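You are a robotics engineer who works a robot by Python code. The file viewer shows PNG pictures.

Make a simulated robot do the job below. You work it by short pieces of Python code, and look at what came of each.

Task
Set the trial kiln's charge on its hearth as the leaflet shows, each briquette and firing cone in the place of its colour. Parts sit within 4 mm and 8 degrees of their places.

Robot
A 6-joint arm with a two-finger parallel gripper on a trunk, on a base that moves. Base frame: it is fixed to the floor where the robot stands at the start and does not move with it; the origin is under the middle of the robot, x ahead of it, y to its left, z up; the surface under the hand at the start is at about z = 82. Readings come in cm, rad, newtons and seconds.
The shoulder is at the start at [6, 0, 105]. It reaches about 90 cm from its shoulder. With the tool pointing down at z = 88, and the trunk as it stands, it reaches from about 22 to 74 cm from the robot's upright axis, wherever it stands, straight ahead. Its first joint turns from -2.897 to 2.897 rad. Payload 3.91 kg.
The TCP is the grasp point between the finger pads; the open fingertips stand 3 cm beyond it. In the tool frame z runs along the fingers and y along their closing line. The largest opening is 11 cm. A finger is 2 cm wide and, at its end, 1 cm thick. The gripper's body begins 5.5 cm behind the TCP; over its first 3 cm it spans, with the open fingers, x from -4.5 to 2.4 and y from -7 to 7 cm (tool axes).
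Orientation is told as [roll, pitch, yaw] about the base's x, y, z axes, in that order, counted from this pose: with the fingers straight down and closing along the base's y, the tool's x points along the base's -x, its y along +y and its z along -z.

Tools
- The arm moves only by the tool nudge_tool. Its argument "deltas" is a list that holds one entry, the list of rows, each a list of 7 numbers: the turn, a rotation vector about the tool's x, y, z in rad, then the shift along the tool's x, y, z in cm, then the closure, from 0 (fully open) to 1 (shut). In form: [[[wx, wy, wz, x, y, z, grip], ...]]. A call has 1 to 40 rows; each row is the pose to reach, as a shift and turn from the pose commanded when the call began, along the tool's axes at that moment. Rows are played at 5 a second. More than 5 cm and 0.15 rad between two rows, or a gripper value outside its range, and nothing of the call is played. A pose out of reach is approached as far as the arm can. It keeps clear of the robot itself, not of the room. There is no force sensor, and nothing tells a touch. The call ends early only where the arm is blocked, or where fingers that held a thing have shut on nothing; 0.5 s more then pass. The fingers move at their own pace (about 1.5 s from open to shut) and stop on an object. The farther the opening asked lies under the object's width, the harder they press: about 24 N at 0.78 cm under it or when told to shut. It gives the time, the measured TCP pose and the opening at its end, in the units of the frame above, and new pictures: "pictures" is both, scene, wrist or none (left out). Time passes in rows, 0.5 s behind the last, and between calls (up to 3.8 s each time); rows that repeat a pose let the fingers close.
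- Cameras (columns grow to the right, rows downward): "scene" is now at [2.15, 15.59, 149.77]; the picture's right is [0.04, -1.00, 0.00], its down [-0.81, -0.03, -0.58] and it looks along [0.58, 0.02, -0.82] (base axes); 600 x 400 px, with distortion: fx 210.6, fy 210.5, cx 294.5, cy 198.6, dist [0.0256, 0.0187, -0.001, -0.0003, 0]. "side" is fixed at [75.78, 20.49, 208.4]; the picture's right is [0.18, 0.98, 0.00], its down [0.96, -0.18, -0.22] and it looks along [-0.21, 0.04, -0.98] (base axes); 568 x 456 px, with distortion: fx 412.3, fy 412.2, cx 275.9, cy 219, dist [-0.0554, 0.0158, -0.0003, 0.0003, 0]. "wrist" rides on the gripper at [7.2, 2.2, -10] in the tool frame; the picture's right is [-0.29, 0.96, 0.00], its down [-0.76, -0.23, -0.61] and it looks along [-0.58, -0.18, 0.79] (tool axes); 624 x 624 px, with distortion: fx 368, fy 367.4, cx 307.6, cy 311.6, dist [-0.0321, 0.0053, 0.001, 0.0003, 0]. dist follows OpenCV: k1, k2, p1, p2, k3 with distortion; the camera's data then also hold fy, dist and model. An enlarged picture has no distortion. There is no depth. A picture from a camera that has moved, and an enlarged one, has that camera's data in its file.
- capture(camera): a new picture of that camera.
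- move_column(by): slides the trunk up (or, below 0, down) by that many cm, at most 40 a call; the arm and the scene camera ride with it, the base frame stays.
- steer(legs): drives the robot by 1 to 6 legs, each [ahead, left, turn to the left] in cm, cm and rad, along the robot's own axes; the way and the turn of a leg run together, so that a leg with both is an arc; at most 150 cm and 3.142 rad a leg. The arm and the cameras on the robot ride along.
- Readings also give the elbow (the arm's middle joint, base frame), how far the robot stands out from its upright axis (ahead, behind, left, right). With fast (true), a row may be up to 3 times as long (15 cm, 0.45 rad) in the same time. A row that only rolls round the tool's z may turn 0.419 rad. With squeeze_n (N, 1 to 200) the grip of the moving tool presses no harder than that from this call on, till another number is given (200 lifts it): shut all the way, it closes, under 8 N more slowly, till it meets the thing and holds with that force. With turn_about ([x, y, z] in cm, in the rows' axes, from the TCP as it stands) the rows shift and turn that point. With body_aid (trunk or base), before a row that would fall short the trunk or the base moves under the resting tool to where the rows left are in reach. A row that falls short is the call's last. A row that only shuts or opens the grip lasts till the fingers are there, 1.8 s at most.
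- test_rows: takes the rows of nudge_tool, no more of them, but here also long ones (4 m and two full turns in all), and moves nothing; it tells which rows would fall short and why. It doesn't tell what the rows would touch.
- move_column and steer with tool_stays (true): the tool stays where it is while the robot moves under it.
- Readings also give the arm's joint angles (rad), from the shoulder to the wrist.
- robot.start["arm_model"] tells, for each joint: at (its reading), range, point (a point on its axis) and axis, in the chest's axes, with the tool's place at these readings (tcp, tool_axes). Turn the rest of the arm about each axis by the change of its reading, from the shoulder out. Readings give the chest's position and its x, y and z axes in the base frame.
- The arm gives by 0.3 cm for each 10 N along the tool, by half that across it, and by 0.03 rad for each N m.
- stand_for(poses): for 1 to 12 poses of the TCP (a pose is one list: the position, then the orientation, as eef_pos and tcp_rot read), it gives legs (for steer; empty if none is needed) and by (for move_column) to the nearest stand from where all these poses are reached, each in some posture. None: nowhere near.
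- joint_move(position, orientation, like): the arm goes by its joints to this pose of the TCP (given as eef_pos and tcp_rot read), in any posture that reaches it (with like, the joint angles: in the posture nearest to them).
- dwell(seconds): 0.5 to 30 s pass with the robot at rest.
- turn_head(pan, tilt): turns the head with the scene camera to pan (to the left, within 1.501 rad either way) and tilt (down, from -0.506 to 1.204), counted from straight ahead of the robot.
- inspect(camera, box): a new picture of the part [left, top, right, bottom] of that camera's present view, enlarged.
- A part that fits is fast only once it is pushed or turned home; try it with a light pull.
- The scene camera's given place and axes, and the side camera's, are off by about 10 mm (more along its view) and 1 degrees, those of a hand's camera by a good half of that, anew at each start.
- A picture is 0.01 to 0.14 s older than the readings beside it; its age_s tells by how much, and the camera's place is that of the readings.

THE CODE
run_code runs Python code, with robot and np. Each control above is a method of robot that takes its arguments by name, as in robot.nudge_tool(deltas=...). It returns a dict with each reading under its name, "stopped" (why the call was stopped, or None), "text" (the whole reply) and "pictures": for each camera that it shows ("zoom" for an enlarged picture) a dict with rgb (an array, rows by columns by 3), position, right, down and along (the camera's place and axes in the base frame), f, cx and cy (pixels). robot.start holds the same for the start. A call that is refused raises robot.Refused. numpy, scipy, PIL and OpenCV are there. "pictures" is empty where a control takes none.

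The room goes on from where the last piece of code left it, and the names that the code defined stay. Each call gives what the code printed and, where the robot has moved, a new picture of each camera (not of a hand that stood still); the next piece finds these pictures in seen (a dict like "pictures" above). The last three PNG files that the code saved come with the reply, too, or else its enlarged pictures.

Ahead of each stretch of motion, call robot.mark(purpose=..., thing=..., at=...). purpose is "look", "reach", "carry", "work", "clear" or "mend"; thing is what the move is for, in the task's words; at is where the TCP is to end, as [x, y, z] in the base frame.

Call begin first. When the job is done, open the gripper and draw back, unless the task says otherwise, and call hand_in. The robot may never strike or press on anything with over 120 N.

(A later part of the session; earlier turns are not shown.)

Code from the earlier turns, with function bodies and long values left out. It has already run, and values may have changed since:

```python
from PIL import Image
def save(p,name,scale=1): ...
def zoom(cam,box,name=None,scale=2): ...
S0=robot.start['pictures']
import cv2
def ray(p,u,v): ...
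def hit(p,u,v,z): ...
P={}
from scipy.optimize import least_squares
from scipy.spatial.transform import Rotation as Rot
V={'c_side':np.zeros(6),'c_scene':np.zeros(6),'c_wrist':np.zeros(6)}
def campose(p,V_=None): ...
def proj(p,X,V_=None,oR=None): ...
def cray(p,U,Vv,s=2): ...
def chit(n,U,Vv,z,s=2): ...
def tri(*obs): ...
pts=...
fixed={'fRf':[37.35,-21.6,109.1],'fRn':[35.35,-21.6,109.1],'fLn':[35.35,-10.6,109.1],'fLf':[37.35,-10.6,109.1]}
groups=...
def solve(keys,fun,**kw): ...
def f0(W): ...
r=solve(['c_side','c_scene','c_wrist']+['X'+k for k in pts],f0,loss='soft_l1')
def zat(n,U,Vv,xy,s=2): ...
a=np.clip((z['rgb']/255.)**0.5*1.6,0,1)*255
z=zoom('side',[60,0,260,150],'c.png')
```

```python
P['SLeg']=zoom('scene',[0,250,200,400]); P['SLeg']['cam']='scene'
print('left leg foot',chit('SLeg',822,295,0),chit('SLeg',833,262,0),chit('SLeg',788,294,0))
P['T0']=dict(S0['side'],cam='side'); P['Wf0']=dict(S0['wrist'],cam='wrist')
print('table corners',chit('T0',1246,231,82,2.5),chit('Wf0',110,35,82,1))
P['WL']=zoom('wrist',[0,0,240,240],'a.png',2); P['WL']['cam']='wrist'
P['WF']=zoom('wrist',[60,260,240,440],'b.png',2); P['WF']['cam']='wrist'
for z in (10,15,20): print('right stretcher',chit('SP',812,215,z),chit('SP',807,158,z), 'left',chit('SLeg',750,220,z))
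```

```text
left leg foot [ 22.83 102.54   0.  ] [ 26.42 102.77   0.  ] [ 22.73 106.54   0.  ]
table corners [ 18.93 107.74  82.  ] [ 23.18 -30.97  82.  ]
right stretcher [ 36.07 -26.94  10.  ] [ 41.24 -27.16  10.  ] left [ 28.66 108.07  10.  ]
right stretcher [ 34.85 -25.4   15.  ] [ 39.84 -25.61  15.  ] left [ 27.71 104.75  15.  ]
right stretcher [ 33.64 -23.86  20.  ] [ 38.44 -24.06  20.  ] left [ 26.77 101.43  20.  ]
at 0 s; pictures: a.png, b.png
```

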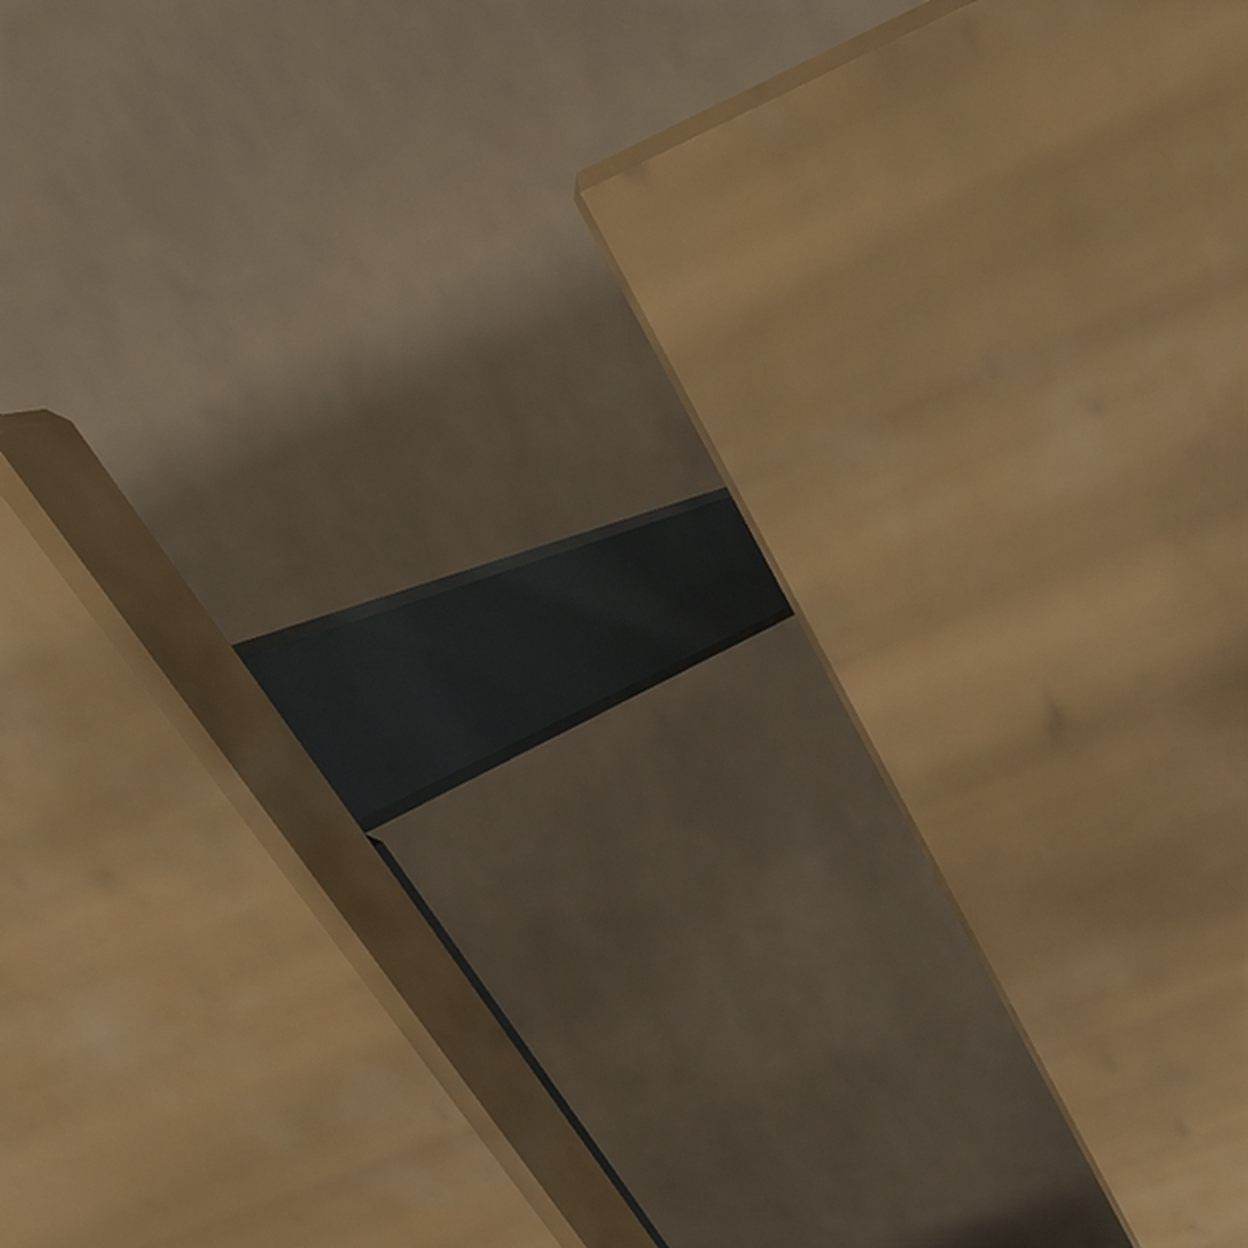

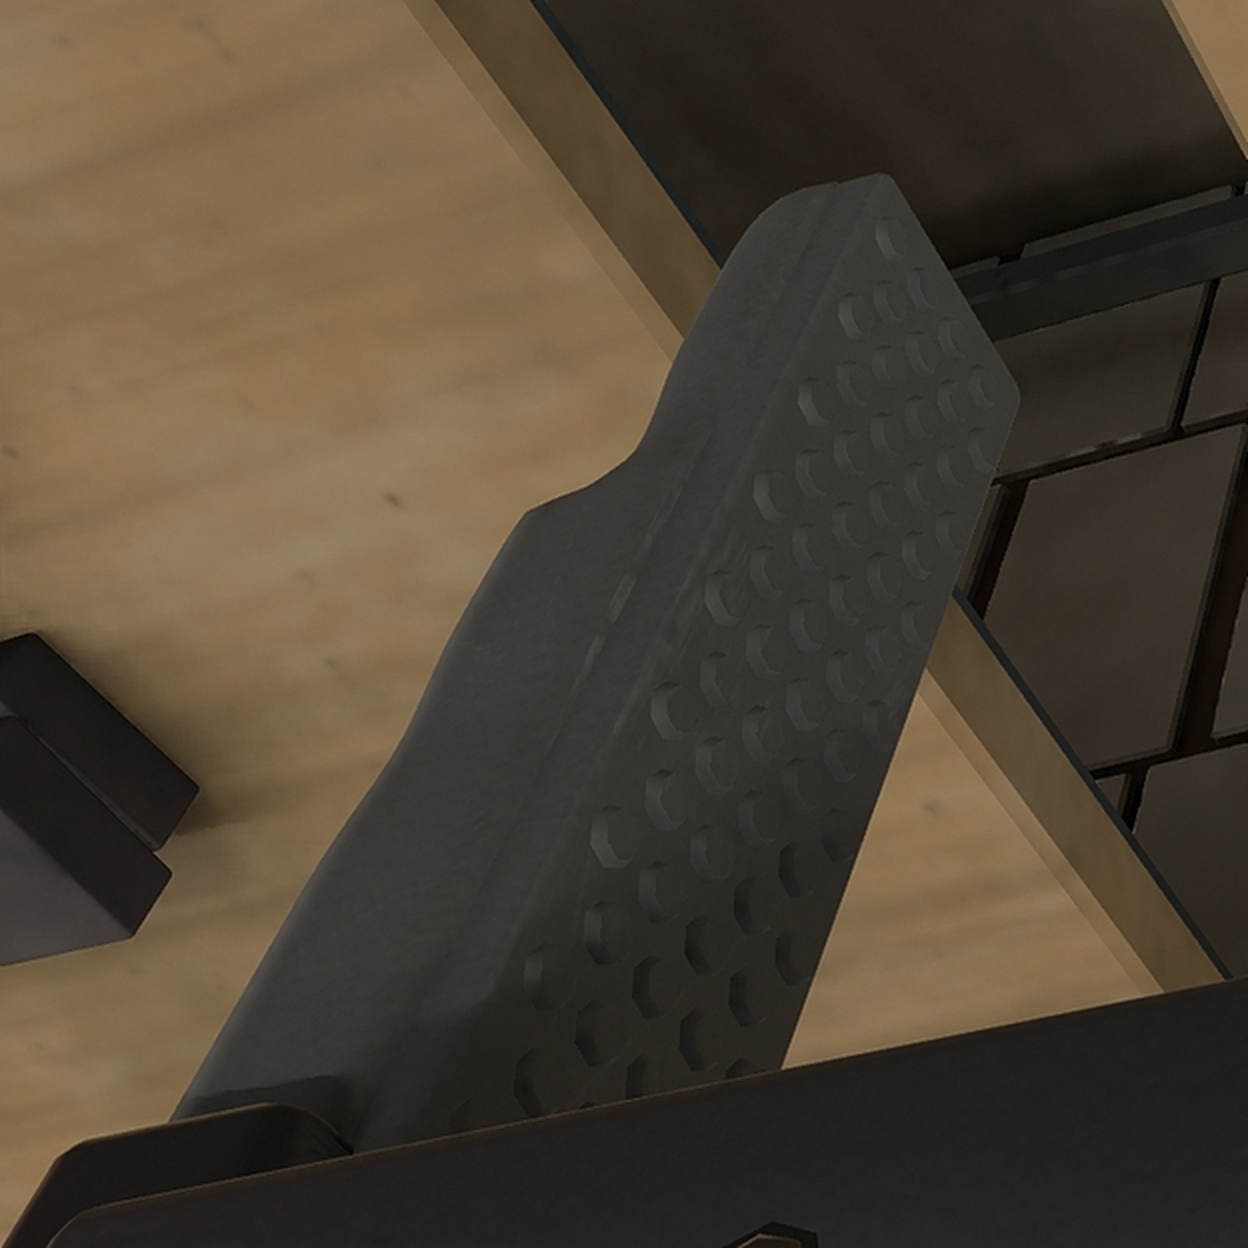

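```python
AM=robot.start['arm_model']; JA=np.array(AM['at']); JP=np.array(AM['point']); JX=np.array(AM['axis']); JR=np.array(AM['range'])
JI=[0,1,3,4,5,6]
R0=np.diag([-1.,1,-1])
def Rz(a): return Rot.from_euler('z',a).as_matrix()
def Ry(a): return Rot.from_euler('y',a).as_matrix()
def Rx(a): return Rot.from_euler('x',a).as_matrix()
def TR(yaw,tilt=0,roll=0):
    "yaw, tilt in degrees; tilt>0: fingers point ahead (along yaw)"
    return Rz(np.radians(yaw))@Ry(-np.radians(tilt))@Rx(np.radians(roll))@R0
def rpy2R(r): return Rot.from_euler('xyz',r).as_matrix()@R0
def R2rpy(R): return Rot.from_matrix(R@R0).as_euler('xyz')
def fk(q,ch):
    R=ch[1].copy(); t=ch[0].copy(); pts_=[]; ax=[]
    for i in JI:
        a=JX[i]/np.linalg.norm(JX[i]); pts_.append(R@JP[i]+t); ax.append(R@a)
        Ri=Rot.from_rotvec(a*(q[i]-JA[i])).as_matrix(); t=t+R@(JP[i]-Ri@JP[i]); R=R@Ri
    return R@np.array(AM['tcp'])+t, R@np.array(AM['tool_axes']).T, np.array(pts_), np.array(ax)
def ik(p,R,q,ch):
    q=np.array(q,float)
    for it in range(60):
        p1,R1,pp,ax=fk(q,ch)
        e=np.r_[p-p1,20*Rot.from_matrix(R@R1.T).as_rotvec()]
        if np.linalg.norm(e)<0.01: break
        J=np.r_[np.cross(ax,p1-pp).T,20*ax.T]
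        d=np.linalg.solve(J.T@J+0.3*np.eye(6),J.T@e); d*=min(1,0.3/np.abs(d).max())
        q[JI]+=d
    return q,np.linalg.norm(e)
def chest(x,y,h,up=10): return (np.array([x,y,104.84+up]),Rz(h))
def chest_of(r):
    u,s,vt=np.linalg.svd(np.array(r['chest axes']).T); return (np.array(r['chest position'],float),u@vt)
def grid(xr,yr,zr,st=1.0):
    a=[np.linspace(l,h,max(2,int(np.ceil(abs(h-l)/st))+1)) for l,h in (xr,yr,zr)]
    G=np.stack(np.meshgrid(*a,indexing='ij'),-1); m=np.ones(G.shape[:3],bool); m[1:-1,1:-1,1:-1]=False
    return G[m]
BODY=np.r_[grid((-2.6,2.6),(-7.1,7.1),(-11.5,-5.5)),grid((-5,-2.4),(-2,2),(-11.5,-7.5)),grid((5.5,10.3),(0,4.8),(-14,-8.7))]
def handpts(op):
    h=op/2; F=np.r_[grid((-1,1),(h,h+1),(0.8,3)),grid((-1.1,1.1),(h,h+1.6),(-4,0.8)),grid((-1.2,1.2),(h,h+3),(-8,-4))]
    return np.r_[BODY,F,F*[1,-1,1]]
OB={}
def obox(n,c,half,R=np.eye(3)): OB[n]=(np.array(c,float),np.array(half,float),R)
TH=np.radians(1.75)
obox('table',[57,39.5,80.5],[36,69.5,1.5],Rz(TH)); obox('table2',[60,-110,80.5],[37,70,1.5],Rz(TH))
obox('wall',[100,0,150],[5,200,150],Rz(TH)); obox('post',[90,-27.8,130],[1.6,1.6,50])
obox('leaf',[62.5,22.2,95.3],[0.4,21,15.05],Rz(np.radians(1.28))@Ry(np.radians(30.2)))
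obox('leafback',[66,22.2,88],[8,13,7],Rz(np.radians(1.28)))
obox('hearth',[34.58,38.77,83.4],[10,16.5,1.45],Rz(TH)); obox('shA',[31.03,74.46,83.5],[8,14.5,1.5],Rz(TH)); obox('shB',[49.9,75.02,83.5],[8,14.5,1.5],Rz(TH))
obox('rack',[46,-7.15,83],[7,2,0.9],Rz(TH))
BR={'y1':(27.65,0.57,106),'y2':(32.66,-15.95,120),'g1':(39.15,-1.4,0.6),'b1':(52.29,-20.2,41),'r1':(65.71,-11.01,89.6),'r2':(67.38,59.6,-33.2),'g2':(84.14,-1.23,116.4),'b2':(85.47,-16.33,17.9)}
for k,(x,y,a) in BR.items(): obox(k,[x,y,84.3],[5,1.4,2.3],Rz(np.radians(a)))
for i in range(1,7): obox('p%d'%i,list(V['Xp%d'%i][:2])+[86],[1.4,1.4,4.1])
for k in ('cB','cG','cP'): obox(k,list(V['X'+k][:2])+[86.3],[.75,.75,2.6])
obox('holder',[82.47,9.56,83.2],[5,1.4,1.2],Rz(TH))
def sdf(X,ob):
    c,h,R=ob; d=np.abs((X-c)@R)-h
    return np.linalg.norm(np.maximum(d,0),axis=1)+np.minimum(d.max(1),0)
def armsph(q,ch):
    p,R,pp,ax=fk(q,ch); S=[]; sh,el,wr=pp[1],pp[2],pp[4]
    for t in np.linspace(0,1,12): S.append(np.r_[sh+(el-sh)*t,6])
    for s in np.arange(0,36,1.5): S.append(np.r_[wr-ax[3]*s,4.0 if s<20 else 4.8])
    for s in (-2,2): S.append(np.r_[wr+ax[4]*s,4.0])
    for s in (14,16,18): S.append(np.r_[p-R[:,2]*s,4.0])
    return np.array(S)
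def clear(p,R,q,ch,op,held=None,skip=()):
    S=armsph(q,ch); H=handpts(op)@R.T+p; out={}
    obs=dict(OB); obs['plat']=(ch[0]+ch[1]@np.array([4.5,3.5,-20.3]),np.array([13,14,3.6]),ch[1]); obs['pole']=(ch[0]+ch[1]@np.array([-4,15,15]),np.array([2.5,2.5,32]),ch[1])
    for n,ob in obs.items():
        if n in skip: continue
        d={'hand':sdf(H,ob).min()}
        if n!='plat': d['arm']=(sdf(S[:,:3],ob)-S[:,3]).min()
        if held is not None: d['held']=sdf(held@R.T+p,ob).min()
        for k,v in d.items(): out[n+':'+k]=v
    return out
def probe(p,R,ch,op=5,skip=(),q0=None):
    p=np.array(p,float); sh=ch[0]+ch[1]@[6,0,0]; a=np.arctan2(*(ch[1].T@(p-sh))[[1,0]]); yaw=R2rpy(ch[1].T@R)[2]
    q,e=ik(p,R,[-a,0.9,0,1.2,0,1.0,(a-yaw+np.pi)%(2*np.pi)-np.pi],ch)
    c=clear(p,R,q,ch,op,skip=skip); w=p-R[:,2]*20.5
    print(p,'d=%.1f'%np.linalg.norm(w-sh),'e=%.2f'%e,q,[(k,round(float(v),1)) for k,v in sorted(c.items(),key=lambda kv:kv[1])[:4]])
for n,(u,v) in dict(tipin=(885,173),tipout=(755,215),s0=(640,450),s1=(527,513),s2=(345,825),s3=(172,1118)).items():
    o,d=cray(P['WF'],u,v); X=o+d*(35.35-o[0])/d[0]; print(n,R0.T@(X-[36.35,-16.1,112.1]))
for st in ((14,3,0),(17,4,0),(18,5,-0.3)):
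    ch=chest(*st); print(st)
    probe([85.47,-16.33,87.7],TR(17.9),ch,skip=['b2']); probe([84.14,-1.23,87.7],TR(-63.6),ch,skip=['g2'])
    probe([32.66,-15.95,87.7],TR(120),ch,skip=['y2']);probe([32.66,-15.95,87.7],TR(-60),ch,skip=['y2']); probe([65.71,-11,87.7],TR(89.6),ch,skip=['r1'])
    probe([82.47,9.56,86],TR(1.5),ch,skip=['holder','table']); probe([34.8,31.7,90.5],TR(1.75),ch,4)
for st in ((4,55,0),(4,70,0),(8,72,0)):
    ch=chest(*st); print(st)
    probe([73.98,48.83,88.5],TR(-15),ch,skip=['p5']);probe([73.98,48.83,88.5],TR(-90),ch,skip=['p5']); probe([73.98,48.83,88.5],TR(-70,20),ch,skip=['p5']); probe([77.1,59,88.5],TR(0),ch,skip=['p6'])
```

```text
tipin [ 1.   -5.53  2.98]
tipout [ 1.   -6.43  2.89]
s0 [ 1.   -6.34  0.49]
s1 [ 1.   -6.93  0.14]
s2 [ 1.   -6.95 -2.16]
s3 [ 1.   -6.97 -3.83]
(14, 3, 0)
[ 85.47 -16.33  87.7 ] d=68.6 e=0.00 [ 0.29  1.54  0.    0.26 -0.    1.34 -0.6 ] [('table:hand', 2.7), ('post:hand', 3.2), ('wall:hand', 4.7), ('post:arm', 4.7)]
[84.14 -1.23 87.7 ] d=64.6 e=0.00 [ 0.07  1.37  0.    0.63 -0.    1.14  1.04] [('leaf:arm', 1.9), ('table:hand', 2.7), ('wall:hand', 3.4), ('p2:hand', 4.7)]
[ 32.66 -15.95  87.7 ] d=23.7 e=0.00 [ 0.98  0.82  0.    2.29 -0.01  0.04 -3.07] [('table:hand', 2.7), ('plat:hand', 3.1), ('cB:hand', 5.5), ('rack:hand', 5.6)]
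[ 32.66 -15.95  87.7 ] d=23.7 e=0.00 [ 0.98  0.82  0.    2.29 -0.01  0.04  0.07] [('plat:hand', -1.5), ('table:hand', 2.7), ('cB:hand', 5.5), ('rack:hand', 5.6)]
[ 65.71 -11.    87.7 ] d=48.3 e=0.00 [ 0.3   1.02  0.    1.46 -0.    0.67 -1.86] [('table:hand', 2.7), ('p2:hand', 3.3), ('p1:hand', 6.9), ('leaf:arm', 6.9)]
[82.47  9.56 86.  ] d=63.4 e=0.01 [-0.1   1.36  0.    0.72 -0.    1.06  0.08] [('leafback:hand', -0.3), ('leaf:arm', 0.3), ('g2:hand', 1.6), ('leaf:hand', 5.3)]
[34.8 31.7 90.5] d=32.5 e=0.00 [-1.09  0.76  0.    2.01  0.    0.37  1.06] [('hearth:hand', 2.6), ('plat:hand', 4.1), ('table:hand', 5.5), ('pole:arm', 6.4)]
(17, 4, 0)
[ 85.47 -16.33  87.7 ] d=66.0 e=0.00 [ 0.31  1.42  0.    0.53 -0.    1.2  -0.63] [('table:hand', 2.7), ('post:hand', 3.2), ('wall:hand', 4.7), ('post:arm', 4.7)]
[84.14 -1.23 87.7 ] d=61.7 e=0.00 [ 0.08  1.29  0.    0.82 -0.    1.03  1.03] [('table:hand', 2.7), ('leaf:arm', 3.1), ('wall:hand', 3.4), ('p2:hand', 4.7)]
[ 32.66 -15.95  87.7 ] d=23.1 e=0.00 [ 1.12  0.82  0.    2.3  -0.01  0.02  3.08] [('table:hand', 2.7), ('plat:hand', 4.1), ('cB:hand', 5.5), ('rack:hand', 5.6)]
[ 32.66 -15.95  87.7 ] d=23.1 e=0.00 [ 1.12  0.82  0.    2.3  -0.01  0.02 -0.06] [('plat:hand', -1.7), ('table:hand', 2.7), ('cB:hand', 5.5), ('rack:hand', 5.6)]
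[ 65.71 -11.    87.7 ] d=45.8 e=0.00 [ 0.34  0.98  0.    1.55 -0.    0.61 -1.9 ] [('table:hand', 2.7), ('p2:hand', 3.3), ('p1:hand', 6.9), ('leaf:arm', 6.9)]
[82.47  9.56 86.  ] d=60.3 e=0.00 [-0.09  1.28  0.    0.91 -0.    0.96  0.07] [('leafback:hand', -0.3), ('leaf:arm', 1.5), ('g2:hand', 1.6), ('leaf:hand', 5.3)]
[34.8 31.7 90.5] d=30.4 e=0.00 [-1.17  0.74  0.    2.08  0.    0.32  1.14] [('hearth:hand', 2.6), ('plat:hand', 3.0), ('table:hand', 5.5), ('pole:arm', 5.8)]
(18, 5, -0.3)
[ 85.47 -16.33  87.7 ] d=65.1 e=0.00 [ 0.01  1.39  0.    0.6  -0.    1.16 -0.62] [('table:hand', 2.7), ('post:hand', 3.2), ('wall:hand', 4.7), ('post:arm', 4.7)]
[84.14 -1.23 87.7 ] d=60.9 e=0.00 [-0.23  1.26  0.    0.87 -0.    1.01  1.04] [('table:hand', 2.7), ('wall:hand', 3.4), ('leaf:arm', 3.4), ('p2:hand', 4.7)]
[ 32.66 -15.95  87.7 ] d=22.2 e=0.01 [ 0.83  0.83  0.    2.33 -0.   -0.02  3.06] [('plat:hand', 0.5), ('table:hand', 2.7), ('cB:hand', 5.5), ('rack:hand', 5.6)]
[ 32.66 -15.95  87.7 ] d=22.2 e=0.01 [ 0.83  0.83  0.    2.33 -0.   -0.02 -0.09] [('plat:hand', -1.7), ('table:hand', 2.7), ('cB:hand', 5.5), ('rack:hand', 5.6)]
[ 65.71 -11.    87.7 ] d=44.8 e=0.00 [ 0.03  0.97  0.    1.59 -0.    0.58 -1.89] [('table:hand', 2.7), ('p2:hand', 3.3), ('p1:hand', 6.9), ('leaf:arm', 6.9)]
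[82.47  9.56 86.  ] d=59.7 e=0.00 [-0.41  1.26  0.    0.94 -0.    0.94  0.08] [('leafback:hand', -0.3), ('g2:hand', 1.6), ('leaf:arm', 1.7), ('leaf:hand', 5.3)]
[34.8 31.7 90.5] d=30.8 e=0.00 [-1.5   0.74  0.    2.07  0.    0.33  1.17] [('pole:arm', 2.3), ('hearth:hand', 2.6), ('plat:hand', 5.4), ('table:hand', 5.5)]
(4, 55, 0)
[73.98 48.83 88.5 ] d=64.5 e=0.01 [ 0.1   1.36  0.    0.64 -0.    1.15  0.17] [('leaf:arm', 1.3), ('table:hand', 3.5), ('leaf:hand', 3.8), ('p6:hand', 4.2)]
[73.98 48.83 88.5 ] d=64.5 e=0.01 [ 0.1   1.36  0.    0.64 -0.    1.15  1.48] [('leaf:arm', 1.2), ('leaf:hand', 3.3), ('table:hand', 3.5), ('r2:hand', 5.9)]
[73.98 48.83 88.5 ] d=62.0 e=0.00 [-0.01  1.3   0.    0.81 -0.41  0.95  1.45] [('table:hand', 3.3), ('p6:hand', 3.6), ('leaf:hand', 4.6), ('p4:hand', 5.4)]
[77.1 59.  88.5] d=67.5 e=0.01 [-0.06  1.47  0.    0.39 -0.    1.28  0.06] [('table:hand', 3.5), ('r2:hand', 4.1), ('p5:hand', 4.1), ('pole:arm', 8.6)]
(4, 70, 0)
[73.98 48.83 88.5 ] d=67.6 e=0.00 [ 0.32  1.48  0.    0.37 -0.    1.29 -0.06] [('leaf:arm', 1.0), ('table:hand', 3.5), ('leaf:hand', 3.8), ('p6:hand', 4.2)]
[73.98 48.83 88.5 ] d=67.6 e=0.00 [ 0.32  1.48  0.    0.37 -0.    1.29  1.25] [('leaf:arm', 1.0), ('leaf:hand', 3.3), ('table:hand', 3.5), ('r2:hand', 5.9)]
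[73.98 48.83 88.5 ] d=63.7 e=0.01 [ 0.23  1.35  0.    0.7  -0.36  0.93  1.19] [('table:hand', 3.3), ('p6:hand', 3.6), ('leaf:hand', 4.6), ('p4:hand', 5.4)]
[77.1 59.  88.5] d=68.2 e=0.00 [ 0.16  1.51  0.    0.31 -0.    1.33 -0.16] [('table:hand', 3.5), ('r2:hand', 4.1), ('p5:hand', 4.1), ('pole:arm', 8.6)]
(8, 72, 0)
[73.98 48.83 88.5 ] d=64.6 e=0.01 [ 0.37  1.36  0.    0.64 -0.    1.15 -0.11] [('leaf:arm', 1.0), ('table:hand', 3.5), ('leaf:hand', 3.8), ('p6:hand', 4.2)]
[73.98 48.83 88.5 ] d=64.6 e=0.01 [ 0.37  1.36  0.    0.64 -0.    1.15  1.2 ] [('leaf:arm', 1.0), ('leaf:hand', 3.3), ('table:hand', 3.5), ('r2:hand', 5.9)]
[73.98 48.83 88.5 ] d=60.3 e=0.00 [ 0.28  1.26  0.    0.9  -0.39  0.81  1.19] [('table:hand', 3.3), ('p6:hand', 3.6), ('leaf:hand', 4.6), ('p4:hand', 5.4)]
[77.1 59.  88.5] d=64.7 e=0.00 [ 0.2   1.36  0.    0.63 -0.    1.15 -0.2 ] [('table:hand', 3.5), ('r2:hand', 4.1), ('p5:hand', 4.1), ('pole:arm', 8.6)]
at 0 s; pictures: none, as the robot has not moved
```

```python
def hloc(X,c=(34.58,38.77)): return (Rz(-TH)@(X-[c[0],c[1],84.82]))
P['SR']=zoom('scene',[195,205,255,245]); P['SR']['cam']='scene'
print('rib feet',[hloc(chit('SR',*q,84.82))[:2] for q in [(22,600),(56,601),(238,605),(267,606),(325,607),(358,608),(539,612),(569,613),(626,615),(658,616),(839,620),(869,621),(928,623),(960,624),(1141,628),(1170,629)]])
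print('end feet near',[hloc(chit('SR',*q,84.82))[:2] for q in [(45,725),(171,728),(352,733),(478,736),(658,741),(786,744),(966,749),(1093,752)]])
print('end feet far',[hloc(chit('SR',*q,84.82))[:2] for q in [(219,158),(333,161),(341,135),(501,165),(616,168),(783,172),(898,175),(1063,179),(1178,182),(168,237),(653,248)]])
f=chit('SR',569,613,84.82); print('rib h',zat('SR',563,596,f),); f=chit('SR',616,168,84.82); print('h0',zat('SR',613,156,f)); f=chit('SR',478,736,84.82); print('h',zat('SR',470,718,f))
```

```text
rib feet [array([-3.37,  9.61]), array([-3.37,  9.05]), array([-3.36,  6.04]), array([-3.37,  5.56]), array([-3.36,  4.6 ]), array([-3.37,  4.05]), array([-3.36,  1.06]), array([-3.36,  0.56]), array([-3.37, -0.39]), array([-3.38, -0.92]), array([-3.37, -3.91]), array([-3.37, -4.41]), array([-3.38, -5.39]), array([-3.39, -5.92]), array([-3.38, -8.92]), array([-3.38, -9.41])]
end feet near [array([-5.56,  8.61]), array([-5.56,  6.56]), array([-5.57,  3.62]), array([-5.57,  1.57]), array([-5.58, -1.35]), array([-5.58, -3.44]), array([-5.59, -6.37]), array([-5.59, -8.43])]
end feet far [array([5.22, 8.58]), array([5.22, 6.55]), array([5.76, 6.54]), array([5.22, 3.58]), array([5.22, 1.53]), array([ 5.22, -1.43]), array([ 5.22, -3.47]), array([ 5.22, -6.4 ]), array([ 5.22, -8.45]), array([3.59, 9.05]), array([3.61, 0.56])]
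rib h [31.24 39.18 85.4 ]
h0 [39.77 40.43 85.2 ]
h [29.   40.14 85.46]
at 0 s; pictures: 043_zoom.png
```

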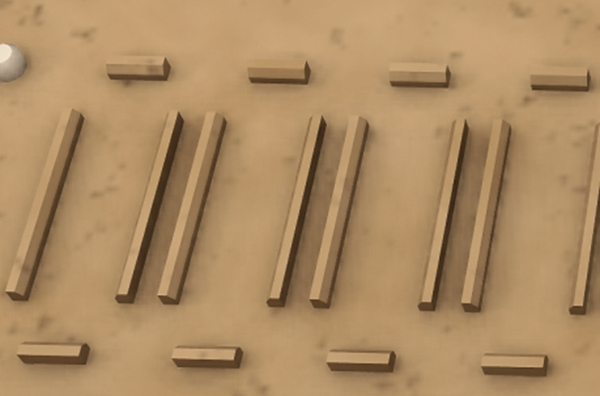

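```python
from scipy.ndimage import map_coordinates, gaussian_filter
V['ztab']=np.array([82.0]); V['d_brick']=np.array([9.95,2.7,4.6]); V['d_hearth']=np.array([19.8,32.7,2.85]); V['d_shelf']=np.array([15.87,28.8,1.1]); V['d_peg']=np.array([5.47,12.13]); V['d_prop']=np.array([1.5,6.1,8.1]); V['d_hole']=np.array([0.72]); V['d_holder']=np.array([9.9,2.75,2.4,3.2,0.62]); V['d_tip']=np.array([0.36,1.1])
KIND={}; SUP={}
def addobj(n,kind,x,y,yaw,z=0.,sup='table'):
    KIND[n]=kind; SUP[n]=sup; V['o_'+n]=np.array([x,y,np.radians(yaw)]); V['z_'+n]=np.array([z],float); V['t_'+n]=np.zeros(2)
def opose(n,W=None):
    W=V if W is None else W
    o=W['o_'+n]; z=W['z_'+n][0]; s=SUP[n]
    if s!='abs': z+=W['ztab'][0]
    if s in (0,1,2): z+=W['d_hearth'][2]+s*(W['d_prop'][1]+W['d_shelf'][2])
    c,s_=np.cos(o[2]),np.sin(o[2]); R=np.array([[c,-s_,0],[s_,c,0],[0,0,1]]); t=W['t_'+n]
    if t.any(): R=Rot.from_rotvec([t[0],t[1],0]).as_matrix()@R
    return np.array([o[0],o[1],z]),R
for k,(x,y,a) in BR.items(): addobj(k,'brick',x,y,a)
for i in range(1,7): addobj('p%d'%i,'prop',*V['Xp%d'%i][:2],0)
addobj('hearth','hearth',34.6,38.8,1.75); addobj('shA','shelf',31.03,74.46,1.75,1.9); addobj('shB','shelf',49.9,75.02,181.75,1.9); addobj('holder','holder',82.47,9.56,1.6)
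# samples: rows [x y z, tangent(3), n1(3), n2(3)]
def seg(a,b,n,n1,n2,m=0.12):
    a=np.array(a,float); b=np.array(b,float); t=np.linspace(m,1-m,n)[:,None]; o=np.empty((n,12)); o[:,:3]=a+(b-a)*t; o[:,3:6]=(b-a)/np.linalg.norm(b-a); o[:,6:9]=n1; o[:,9:]=n2; return o
def circ(c,r,n,side=False,bottom=False):
    a=np.arange(n)*2*np.pi/n; u=np.stack([np.cos(a),np.sin(a),0*a],1); o=np.zeros((n,12)); o[:,:3]=np.array(c)+r*u; o[:,3]=-u[:,1]; o[:,4]=u[:,0]; o[:,8]=-1 if bottom else 1
    o[:,9:]=u if side else [0,0,1]; return o
def boxe(L,Wd,H,nl,nw,nh,bottom=True):
    l,w=L/2,Wd/2; o=[]
    for z,nz in ((H,1),(0,-1))[:1+bottom]:
        for s in (1,-1):
            o.append(seg([-l,s*w,z],[l,s*w,z],nl,[0,0,nz],[0,s,0],.07)); o.append(seg([s*l,-w,z],[s*l,w,z],nw,[0,0,nz],[s,0,0],.15 if Wd<5 else .05))
    if nh:
        for s in (1,-1):
            for t in (1,-1): o.append(seg([s*l,t*w,0],[s*l,t*w,H],nh,[s,0,0],[0,t,0],.2))
    return o
def pegs(W): a,b=W['d_peg']; return [(a,b),(-a,b),(0,-b)]
def local(kind,W):
    if kind=='brick': o=boxe(*W['d_brick'],9,5,4)
    elif kind=='hearth': o=boxe(*W['d_hearth'],16,22,0,False)+[circ([x,y,W['d_hearth'][2]+W['d_tip'][1]],W['d_tip'][0],8) for x,y in pegs(W)]
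    elif kind=='shelf': o=boxe(*W['d_shelf'],14,20,0)+[circ([x,y,W['d_shelf'][2]],W['d_hole'][0],12) for x,y in pegs(W)]
    elif kind=='shelfo': o=boxe(*W['d_shelf'],14,20,0)
    elif kind=='holder': d=W['d_holder']; o=boxe(*d[:3],9,5,3)+[circ([x*d[3],0,d[2]],d[4],10) for x in (-1,0,1)]
    elif kind=='prop': d=W['d_prop']; o=[circ([0,0,d[1]],d[0],20,True),circ([0,0,0],d[0],20,True,True),circ([0,0,d[2]],W['d_tip'][0],8)]
    else: o=EXTRA[kind](W)
    return np.concatenate(o)
EXTRA={}
def samples(n,W,cam,LC=None):
    k=KIND[n]
    if LC is None: L=local(k,W)
    else:
        if k not in LC: LC[k]=local(k,W)
        L=LC[k]
    t,R=opose(n,W)
    if k=='prop':
        c=R.T@(cam-t); r,H=W['d_prop'][:2]; d=np.hypot(c[0],c[1]); a0=np.arctan2(c[1],c[0]); da=np.arccos(min(1,r/d))
        for s in (1,-1):
            u=r*np.array([np.cos(a0+s*da),np.sin(a0+s*da),0]); L=np.r_[L,seg(u,u+[0,0,H],6,[0,0,1],[0,0,1])]
    return L[:,:3]@R.T+t,L,R
def rayboxes(o,X,obs,shrink=0.15):
    D=X-o; occ=np.zeros(len(X),bool); n=np.linalg.norm(D,axis=1)
    for c,h,R in obs:
        oo=R.T@(o-c); dd=D@R; dd[np.abs(dd)<1e-9]=1e-9
        t1=(-h-oo)/dd; t2=(h-oo)/dd; tn=np.minimum(t1,t2).max(1); tf=np.maximum(t1,t2).min(1)
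        occ|=(tn<tf)&(tn>0)&(tn<1-shrink/n)
    return occ
def robocc(p,o,X):
    st=p.get('st')
    if st is None: return np.zeros(len(X),bool)
    t,R,op=st['p'],st['R'],st['op']; m=0.15 if p['cam']=='wrist' else 0.6
    B=[([0,0,-8.5],[2.5+m,7+m,3+m])]+[([0,s*(op/2+.75),-2],[1+m,.75+m,5+m]) for s in (1,-1)]+[([0,s*(op/2+1.5),-6],[1.2+m,1.5+m,2+m]) for s in (1,-1)]
    if p['cam']!='wrist': B+=[([7,2.3,-12],[4,3,3.5]),([-4,0,-9.5],[2,2.6,2.6])]
    occ=rayboxes(o,X,[(t+R@np.array(c),np.array(h),R) for c,h in B],0)
    if p['cam']!='wrist':
        D=X-o; D/=np.linalg.norm(D,axis=1)[:,None]
        for s in armsph(st['q'],st['ch']):
            v=s[:3]-o; occ|=np.linalg.norm(np.cross(D,v),axis=1)<s[3]+1
        ch=st['ch']; occ|=rayboxes(o,X,[(ch[0]+ch[1]@np.array([4.5,3.5,-20.3]),np.array([14,15,4]),ch[1])])
    return occ
M={}
def measure(pn,n,win=0.25,thr=3.0,occl=True):
    p=P[pn]; oR=campose(p); o=oR[0]; X,L,R=samples(n,V,o); v=o-X; dist=np.linalg.norm(v,axis=1); v/=dist[:,None]
    c1=((L[:,6:9]@R.T)*v).sum(1); c2=((L[:,9:]@R.T)*v).sum(1)
    ok=(np.maximum(c1,c2)>0.1)&(np.abs(c2)>0.05)&(((X-o)@oR[1])[:,2]>0.5*dist)
    if KIND[n] in ('shelf','shelfo'): ok&=~((c2>0)&(c2<0.35))
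    if occl: ok&=~rayboxes(o,X,[(c,h+.1,Rr) for k,(c,h,Rr) in p['OB'].items() if k!=n.split('@')[0] and k not in ('table','leafback','table2','wall')],0.5)
    ok&=~robocc(p,o,X)
    uv=proj(p,X,oR=oR); tt=proj(p,X+0.02*L[:,3:6]@R.T,oR=oR)-uv; tt/=np.linalg.norm(tt,axis=1)[:,None]+1e-12; nn=np.stack([-tt[:,1],tt[:,0]],1)
    Hh,Ww=p['rgb'].shape[:2]; ok&=(uv[:,0]>6)&(uv[:,0]<Ww-7)&(uv[:,1]>6)&(uv[:,1]<Hh-7)
    if '_g' not in p: p['_g']=[gaussian_filter(p['rgb'][:,:,c].astype(np.float32),0.6) for c in range(3)]
    idx=[];mm=[];ns=[]
    for i in np.where(ok)[0]:
        w=max(1.5,win*p['f']/dist[i]); s=np.arange(-w-1,w+1.01,0.25)
        G=uv[i]+s[:,None,None]*nn[i]+np.array([-1.5,-.75,0,.75,1.5])[None,:,None]*tt[i]
        pr=np.stack([map_coordinates(g,[G[...,1],G[...,0]],order=1,mode='nearest').mean(1) for g in p['_g']],1)
        g=np.linalg.norm(pr[4:]-pr[:-4],axis=1); sc=s[2:-2]; j=np.argmax(g*np.exp(-0.5*(sc/w)**2))
        while 0<j<len(g)-1 and max(g[j-1],g[j+1])>g[j]: j+=1 if g[j+1]>g[j-1] else -1
        if j<2 or j>len(g)-3 or g[j]<thr: continue
        a,b=max(0,j-4),min(len(g),j+5); ww=np.maximum(g[a:b]-0.6*g[j],0); idx.append(i); mm.append(uv[i]+nn[i]*(ww@sc[a:b])/ww.sum()); ns.append(nn[i])
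    if len(idx)>=4: M[pn,n]=(np.array(idx),np.array(mm),np.array(ns),np.hypot(0.25,0.025*p['f']/dist[idx]),dist[idx]/p['f'])
    else: M.pop((pn,n),None)
    return len(idx)
def eres(W,pairs,cm=False):
    C={}; LC={}; out=[]
    for pn,n in pairs:
        if (pn,n) not in M: continue
        if pn not in C: C[pn]=campose(P[pn],W)
        idx,mm,ns,sg,k=M[pn,n]; X=samples(n,W,C[pn][0],LC)[0][idx]
        e=((proj(P[pn],X,oR=C[pn])-mm)*ns).sum(1); out.append(e*k if cm else e/sg)
    return np.concatenate(out) if out else np.zeros(0)
def rob(e): return np.sign(e)*np.sqrt(2.25*np.log1p(e*e/2.25))
def ribsegs(z):
    o=[]
    for yc in (7.5,2.5,-2.5,-7.5):
        for s in (1,-1):
            for (x0,x1,y0,y1) in ((-3.5,3.5,yc+s*1.5,yc+s*2),(s*5.15,s*5.65,yc-1.02,yc+1.02)):
                o+=[[(x0,y0,z),(x1,y0,z)],[(x1,y0,z),(x1,y1,z)],[(x1,y1,z),(x0,y1,z)],[(x0,y1,z),(x0,y0,z)]]
    return np.array(o,float)
def show(pn,objs,name,s=2,ribs=(),crop=None,marks=()):
    p=P[pn]; im=cv2.resize(np.ascontiguousarray(p['rgb']).astype(np.uint8),None,fx=s,fy=s,interpolation=cv2.INTER_CUBIC); o,Rc=campose(p)
    f=lambda u:(int(round(((u[0]+.5)*s-.5)*8)),int(round(((u[1]+.5)*s-.5)*8)))
    for n in objs:
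        X,L,R=samples(n,V,o); v=o-X; vis=(np.maximum(((L[:,6:9]@R.T)*v).sum(1),((L[:,9:]@R.T)*v).sum(1))>0)&(((X-o)@Rc)[:,2]>0.4*np.linalg.norm(v,axis=1))
        for u in proj(p,X[vis]): cv2.circle(im,f(u),12,(0,255,255),-1,cv2.LINE_AA,3)
        if (pn,n) in M:
            for u in M[pn,n][1]: cv2.circle(im,f(u),8,(255,0,255),-1,cv2.LINE_AA,3)
    for n in ribs:
        t,R=opose(n); z=V['d_hearth'][2] if KIND[n]=='hearth' else V['d_shelf'][2]
        for sg in ribsegs(z):
            a,b=proj(p,sg@R.T+t); cv2.line(im,f(a),f(b),(0,255,0),1,cv2.LINE_AA,3)
    for X in marks:
        for u in proj(p,X): cv2.circle(im,f(u),12,(255,0,0),-1,cv2.LINE_AA,3)
    if crop: im=im[int(crop[1]*s):int(crop[3]*s),int(crop[0]*s):int(crop[2]*s)]
    Image.fromarray(im).save(name)
def state(r): return dict(p=np.array(r['eef_pos'],float),R=rpy2R(r['tcp_rot']),op=r['opening'],q=np.array(r['joint angles'],float),ch=chest_of(r),base=np.array(r['robot x, y, heading']))
ST=state(robot.start)
for n in P: P[n]['st']=ST; P[n]['OB']=dict(OB)
pics0=['SA','SB','SC','SD','TA','TB','TC','TD','W0']
pairs0=[(a,b) for a in pics0 for b in KIND]
FP=[('SG',638,630,[-1,-5.5,3]),('TG',442,748,[-1,-5.5,3]),('SG',666,688,[1,-5.5,3]),('W0',826,717,[1,5.5,3]),('W0',835,855,[-1,5.5,3]),('WF',886,171,[1,-5.5,3]),('WF',1022,395,[-1,-5.5,3])]
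def fpres(W):
    o=[]
    for pn,U,Vv,x in FP:
        st=P[pn]['st']; X=st['p']+st['R']@np.array(x); d=np.linalg.norm(X-P[pn]['position'])
        o+=list((proj(P[pn],X,W)[0]-[(U+.5)/2-.5,(Vv+.5)/2-.5])*d/P[pn]['f']/0.08)
    return np.array(o)
def campri(W): return np.concatenate([W['c_'+c]/(s*np.array([.7,.7,1.2,.012,.012,.012])) for c,s in (('side',1),('scene',1),('wrist',.55))])
DK=['ztab','d_brick','d_hearth','d_shelf','d_peg','d_prop','d_hole','d_tip','d_holder']
import time
t0=time.time()
for win in (0.3,0.18):
    for pr in pairs0: measure(*pr,win=win)
    keys=['c_side','c_scene','c_wrist','z_shA','z_shB']+DK+['o_'+n for n in KIND]; V0={k:V[k].copy() for k in keys}
    r=solve(keys,lambda W:np.r_[0.5*rob(eres(W,pairs0)),fpres(W),campri(W),np.concatenate([(W[k]-V0[k])/1. for k in keys[3:]])],max_nfev=8)
    e=eres(V,pairs0,True); print(len(e),np.median(np.abs(e)),time.time()-t0)
for k in keys: print(k,V[k] if k[0] not in 'oc' else (np.r_[V[k][:2],np.degrees(V[k][2])] if k[0]=='o' else np.r_[V[k][:3],np.degrees(V[k][3:])]))
show('SC',list(KIND),'a.png'); show('TC',list(KIND),'b.png'); show('SA',['hearth'],'c.png',ribs=['hearth'])
```

```text
2320 0.012360105821997088 2.1726720333099365
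2306 0.012018849662845096 4.2661027908325195
c_side [-0.42 -0.11 -0.1  -0.3  -0.08  0.02]
c_scene [-0.2   0.37  0.88 -0.07  0.42 -1.24]
c_wrist [-0.18 -0.24 -0.91 -0.16 -0.05  0.04]
z_shA [1.78]
z_shB [1.78]
ztab [82.15]
d_brick [9.88 2.73 4.63]
d_hearth [19.8  32.72  2.76]
d_shelf [15.89 28.83  1.16]
d_peg [ 5.47 12.12]
d_prop [1.49 6.09 8.21]
d_hole [0.69]
d_tip [0.41 1.13]
d_holder [9.92 2.99 2.37 3.18 0.63]
o_y1 [ 27.63   0.64 106.14]
o_y2 [ 32.64 -15.82 119.92]
o_g1 [39.12 -1.31  0.77]
o_b1 [ 52.23 -20.05  40.83]
o_r1 [ 65.63 -10.88  89.69]
o_r2 [ 67.3   59.61 -32.87]
o_g2 [ 84.02  -1.19 116.65]
o_b2 [ 85.38 -16.17  17.96]
o_p1 [ 69.78 -22.54   1.16]
o_p2 [ 75.38 -10.87  -0.46]
o_p3 [44.83 15.54  0.37]
o_p4 [59.6  51.15 -0.11]
o_p5 [73.88 48.88  0.88]
o_p6 [77.   59.05  0.37]
o_hearth [34.54 38.84  1.75]
o_shA [30.97 74.51  1.74]
o_shB [ 49.84  75.09 181.75]
o_holder [82.4   9.63  2.22]
at 0 s; pictures: a.png, b.png, c.png
```

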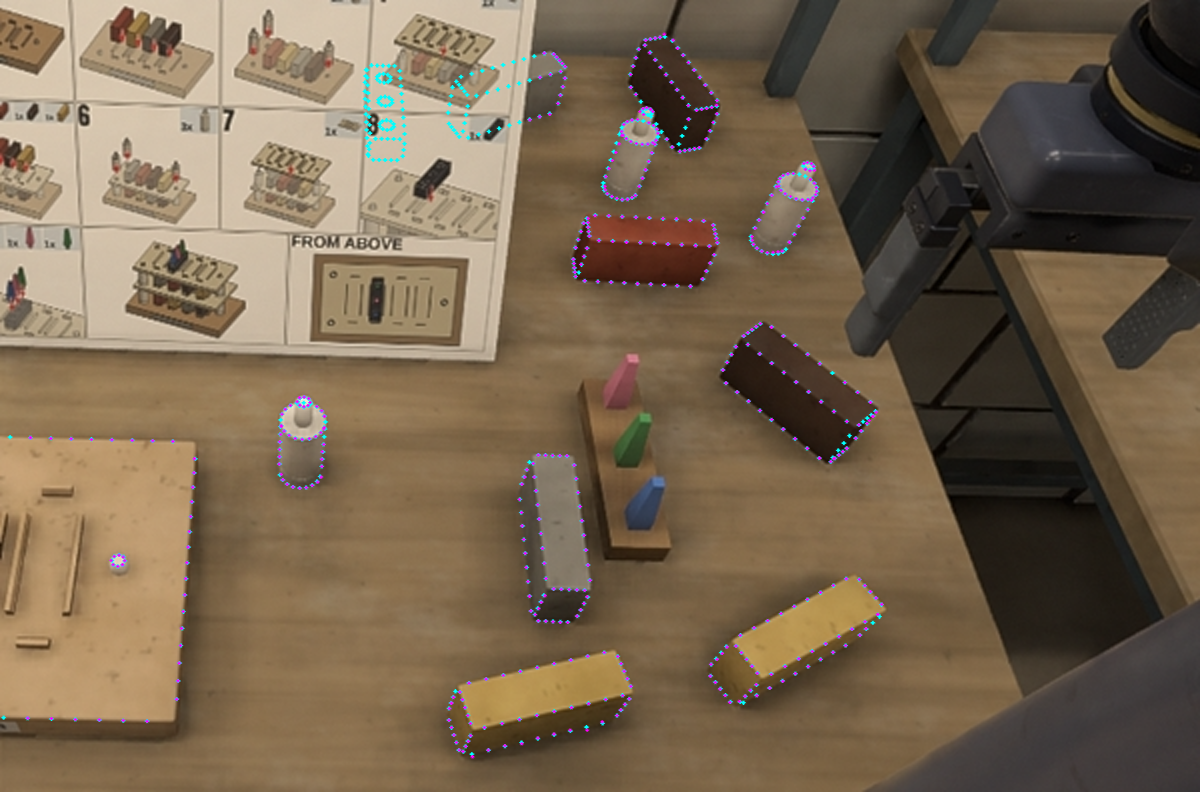

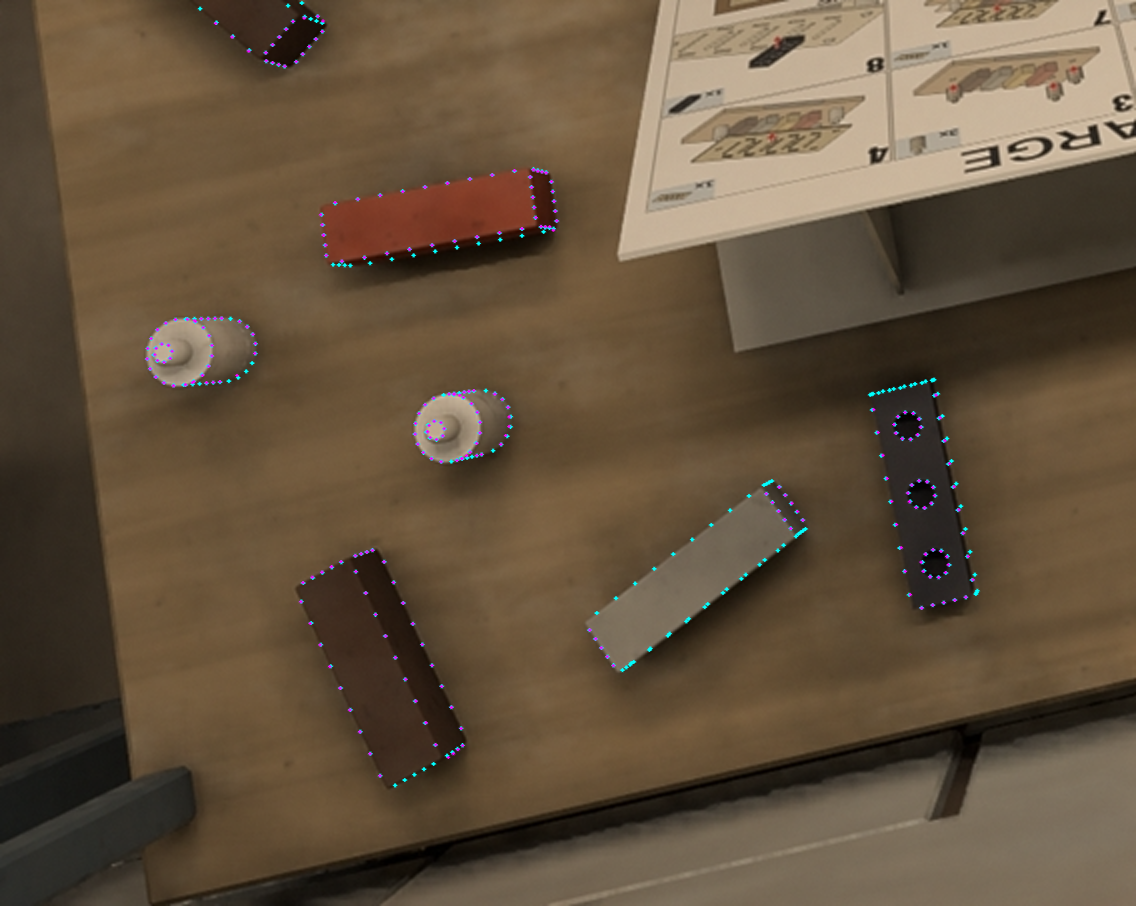

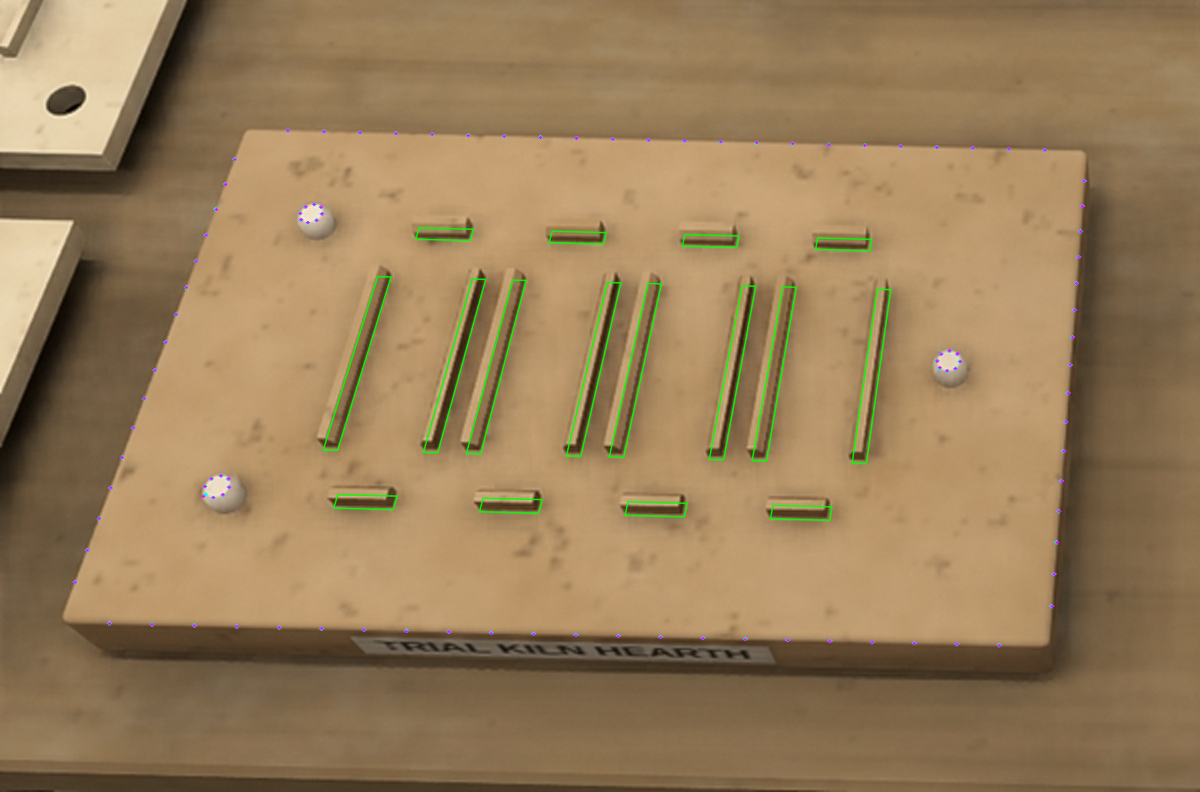

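```python
V['d_hearth'][2]=2.95; V['d_tip'][1]=0.95; V['d_bev']=np.array([0.19]); V['d_rib']=np.array([5.0,2.0,3.5,5.65,0.6]); DK+=['d_bev','d_rib']
def ribe(z,W):
    pt,hw,hl,el,h=W['d_rib']; o=[]
    for k in (1.5,.5,-.5,-1.5):
        for s in (1,-1):
            for zz in (z,z+h):
                o.append(seg([s*el,k*pt-1,zz],[s*el,k*pt+1,zz],2,[s,0,-.15],[s,0,-.15],.25))
                if zz>z or k*s==1.5: o.append(seg([-hl,k*pt+s*hw,zz],[hl,k*pt+s*hw,zz],4,[0,s,-.15],[0,s,-.15],.1))
    return o
_local0=local
def local(kind,W):
    if kind=='hearth':
        d=W['d_hearth']; return np.concatenate(boxe(d[0],d[1],d[2]-W['d_bev'][0],10,14,0,False)+[circ([x,y,d[2]+W['d_tip'][1]],W['d_tip'][0],8) for x,y in pegs(W)]+ribe(d[2],W))
    if kind in ('shelf','shelfo'): return np.concatenate([_local0(kind,W)]+ribe(W['d_shelf'][2],W))
    return _local0(kind,W)
from scipy.spatial.transform import Slerp
CMD=dict(p=np.array([36.34,-16.1,112.08]),R=R0.copy(),op=11.0); LOG=[]; HELD=None
def plan(wps,tau=0.5,start=None):
    "wps: (pos, R or None, opening or None, speed cm/s)"
    c=CMD if start is None else start
    ps=[c['p']];Rs=[c['R']];os_=[c['op']];T=[0.]
    for p,R,op,v in wps:
        p=np.array(p,float); R=Rs[-1] if R is None else R; op=os_[-1] if op is None else op
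        T.append(T[-1]+max(np.linalg.norm(p-ps[-1])/v,Rot.from_matrix(R@Rs[-1].T).magnitude()/min(0.7,0.05*v+0.1),0.1)); ps.append(p);Rs.append(R);os_.append(op)
    ps=np.array(ps); sl=Slerp(T,Rot.from_matrix(Rs)); n=int(np.ceil((T[-1]+tau*0.8)/0.2)); ts=np.linspace(-tau*0.4,T[-1]+tau*0.4,n+1)[1:]
    k=np.linspace(-tau/2,tau/2,15); out=[]
    for t in ts:
        tt=np.clip(t+k,0,T[-1]); out.append((np.array([np.interp(tt,T,ps[:,i]).mean() for i in range(3)]),sl(tt).mean().as_matrix(),float(np.interp(t,T,os_))))
    out[-1]=(ps[-1],Rs[-1],os_[-1]); return out
def torows(path):
    return [[float(x) for x in np.r_[Rot.from_matrix(CMD['R'].T@R).as_rotvec(),CMD['R'].T@(p-CMD['p']),np.clip(1-op/11,0,1)]] for p,R,op in path]
def check(path,skip=(),n=5,ch=None,q=None,quiet=False):
    q=ST['q'].copy() if q is None else q; ch=ST['ch'] if ch is None else ch; best={}; em=0; Q=[]; dm=0
    for i,(p,R,op) in enumerate(path):
        q,e=ik(p,R,q,ch); em=max(em,e); Q.append(q); dm=max(dm,np.linalg.norm(p-R[:,2]*20.5-ch[0]-ch[1]@[6,0,0]))
        for k,v in clear(p,R,q,ch,max(op,ST['op']) if HELD is not None else op,HELD,skip).items():
            if k not in best or v<best[k][0]: best[k]=(round(float(v),1),i)
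    Q=np.array(Q); jm=np.minimum(Q-JR[:,0],JR[:,1]-Q)[:,JI].min()
    if not quiet: print('rows',len(path),'ikerr %.2f reach %.1f jointmargin %.2f'%(em,dm,jm),sorted(best.items(),key=lambda kv:kv[1])[:n])
    return dict(e=em,jm=jm,best=best,q=q,d=dm,min=min(v[0] for v in best.values()))
def play(path,**kw):
    global ST
    for i in range(0,len(path),40):
        part=path[i:i+40]; r=robot.nudge_tool(deltas=[torows(part)],**kw); ST=state(r)
        if r['stopped']: print('STOPPED',r['text']); raise RuntimeError(r['stopped'])
        CMD.update(p=part[-1][0].copy(),R=part[-1][1].copy(),op=part[-1][2])
    LOG.append((dict(CMD),ST)); pf=fk(ST['q'],ST['ch'])
    print('t %.1f'%r['time_s'],'at',ST['p'],'off',ST['p']-CMD['p'],'fk off',pf[0]-CMD['p'],'rot',np.degrees(Rot.from_matrix(ST['R']@CMD['R'].T).as_rotvec()),'op',ST['op'],'chest',ST['ch'][0]); return r
def go(wps,purpose=None,thing=None,skip=(),minc=0.8,tau=0.5,dry=False,**kw):
    path=plan(wps,tau); c=check(path,skip)
    if dry: return path
    assert c['e']<0.1 and c['jm']>0.02 and c['min']>=minc, 'path check failed'
    if purpose: robot.mark(purpose=purpose,thing=thing,at=[round(float(x),1) for x in path[-1][0]])
    return play(path,**kw)
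NP=[0]
def keep(p,cam,name=None):
    NP[0]+=1; name=name or '%s%d'%(cam[:2],NP[0]); p=dict(p,cam=cam,st=ST,OB=dict(OB),cmd=dict(CMD)); 
    if cam!='side':
        p['pose']='e_%s%d'%(cam,len(LOG)); V.setdefault(p['pose'],np.zeros(6))
    P[name]=p; return name
def snap(cam,name=None): return keep(robot.capture(camera=cam)['pictures'][cam],cam,name)
def zsnap(cam,X,half,name=None):
    p=dict(robot.capture(camera=cam)['pictures'][cam],cam=cam); u=proj(p,np.array(X,float))[0]; h=half*p['f']/np.linalg.norm(p['position']-np.array(X)); Hh,Ww=p['rgb'].shape[:2]
    b=[int(max(0,u[0]-h)),int(max(0,u[1]-h)),int(min(Ww,u[0]+h)),int(min(Hh,u[1]+h))]
    return keep(robot.inspect(camera=cam,box=b)['pictures']['zoom'],cam,name)
x,y,a=V['o_r1']
path=go([([x-3,y-.5,99],TR(np.degrees(a)-6),5.5,22),([x,y,93],TR(np.degrees(a)),5.5,14)],dry=True)
print(robot.test_rows(deltas=[torows(path)])['text'])
r=go([([x-3,y-.5,99],TR(np.degrees(a)-6),5.5,22),([x,y,93],TR(np.degrees(a)),5.5,14)],'reach','red briquette')
print(r['text'])
w1=snap('wrist'); show(w1,list(KIND),'a.png')
```

```text
rows 15 ikerr 0.01 reach 61.2 jointmargin 0.62 [('r1:hand', (3.6, 14)), ('p2:hand', (4.6, 14)), ('leaf:hand', (7.1, 14)), ('table:hand', (8.0, 14)), ('leaf:arm', (8.2, 14))]
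every row is in reach
rows 15 ikerr 0.01 reach 61.2 jointmargin 0.62 [('r1:hand', (3.6, 14)), ('p2:hand', (4.6, 14)), ('leaf:hand', (7.1, 14)), ('table:hand', (8.0, 14)), ('leaf:arm', (8.2, 14))]
t 4.0 at [ 65.59 -10.83  92.97] off [-0.04  0.05 -0.03] fk off [ 0.06 -0.07 -0.1 ] rot [0.12 0.23 0.15] op 5.47 chest [  0.24  -0.02 104.87]
time_s: 4.0
eef_pos: [65.59, -10.83, 92.97]
tcp_rot: [0.004, -0.002, 1.568]
opening: 5.47
joint angles: [0.182, 1.019, 0.0, 0.86, 0.002, 1.265, -1.751]
elbow: [35.09, -5.49, 126.45]
joints allow a turn about the tool's z of: [4.712, -1.222]
trunk travel left (down, up): [-49.0, 10.0]
robot x, y, heading: [0.24, -0.07, -0.0]
stands out: [71.2, 29.6, 29.6, 29.6]
chest position: [0.24, -0.02, 104.87]
chest axes: [[1.0, 0.0, -0.0012], [0.0, 1.0, -0.0002], [0.0012, 0.0002, 1.0]]
head pan, tilt: [0.035, 0.953]
at 4 s; pictures: scene, wrist, side, a.png
```

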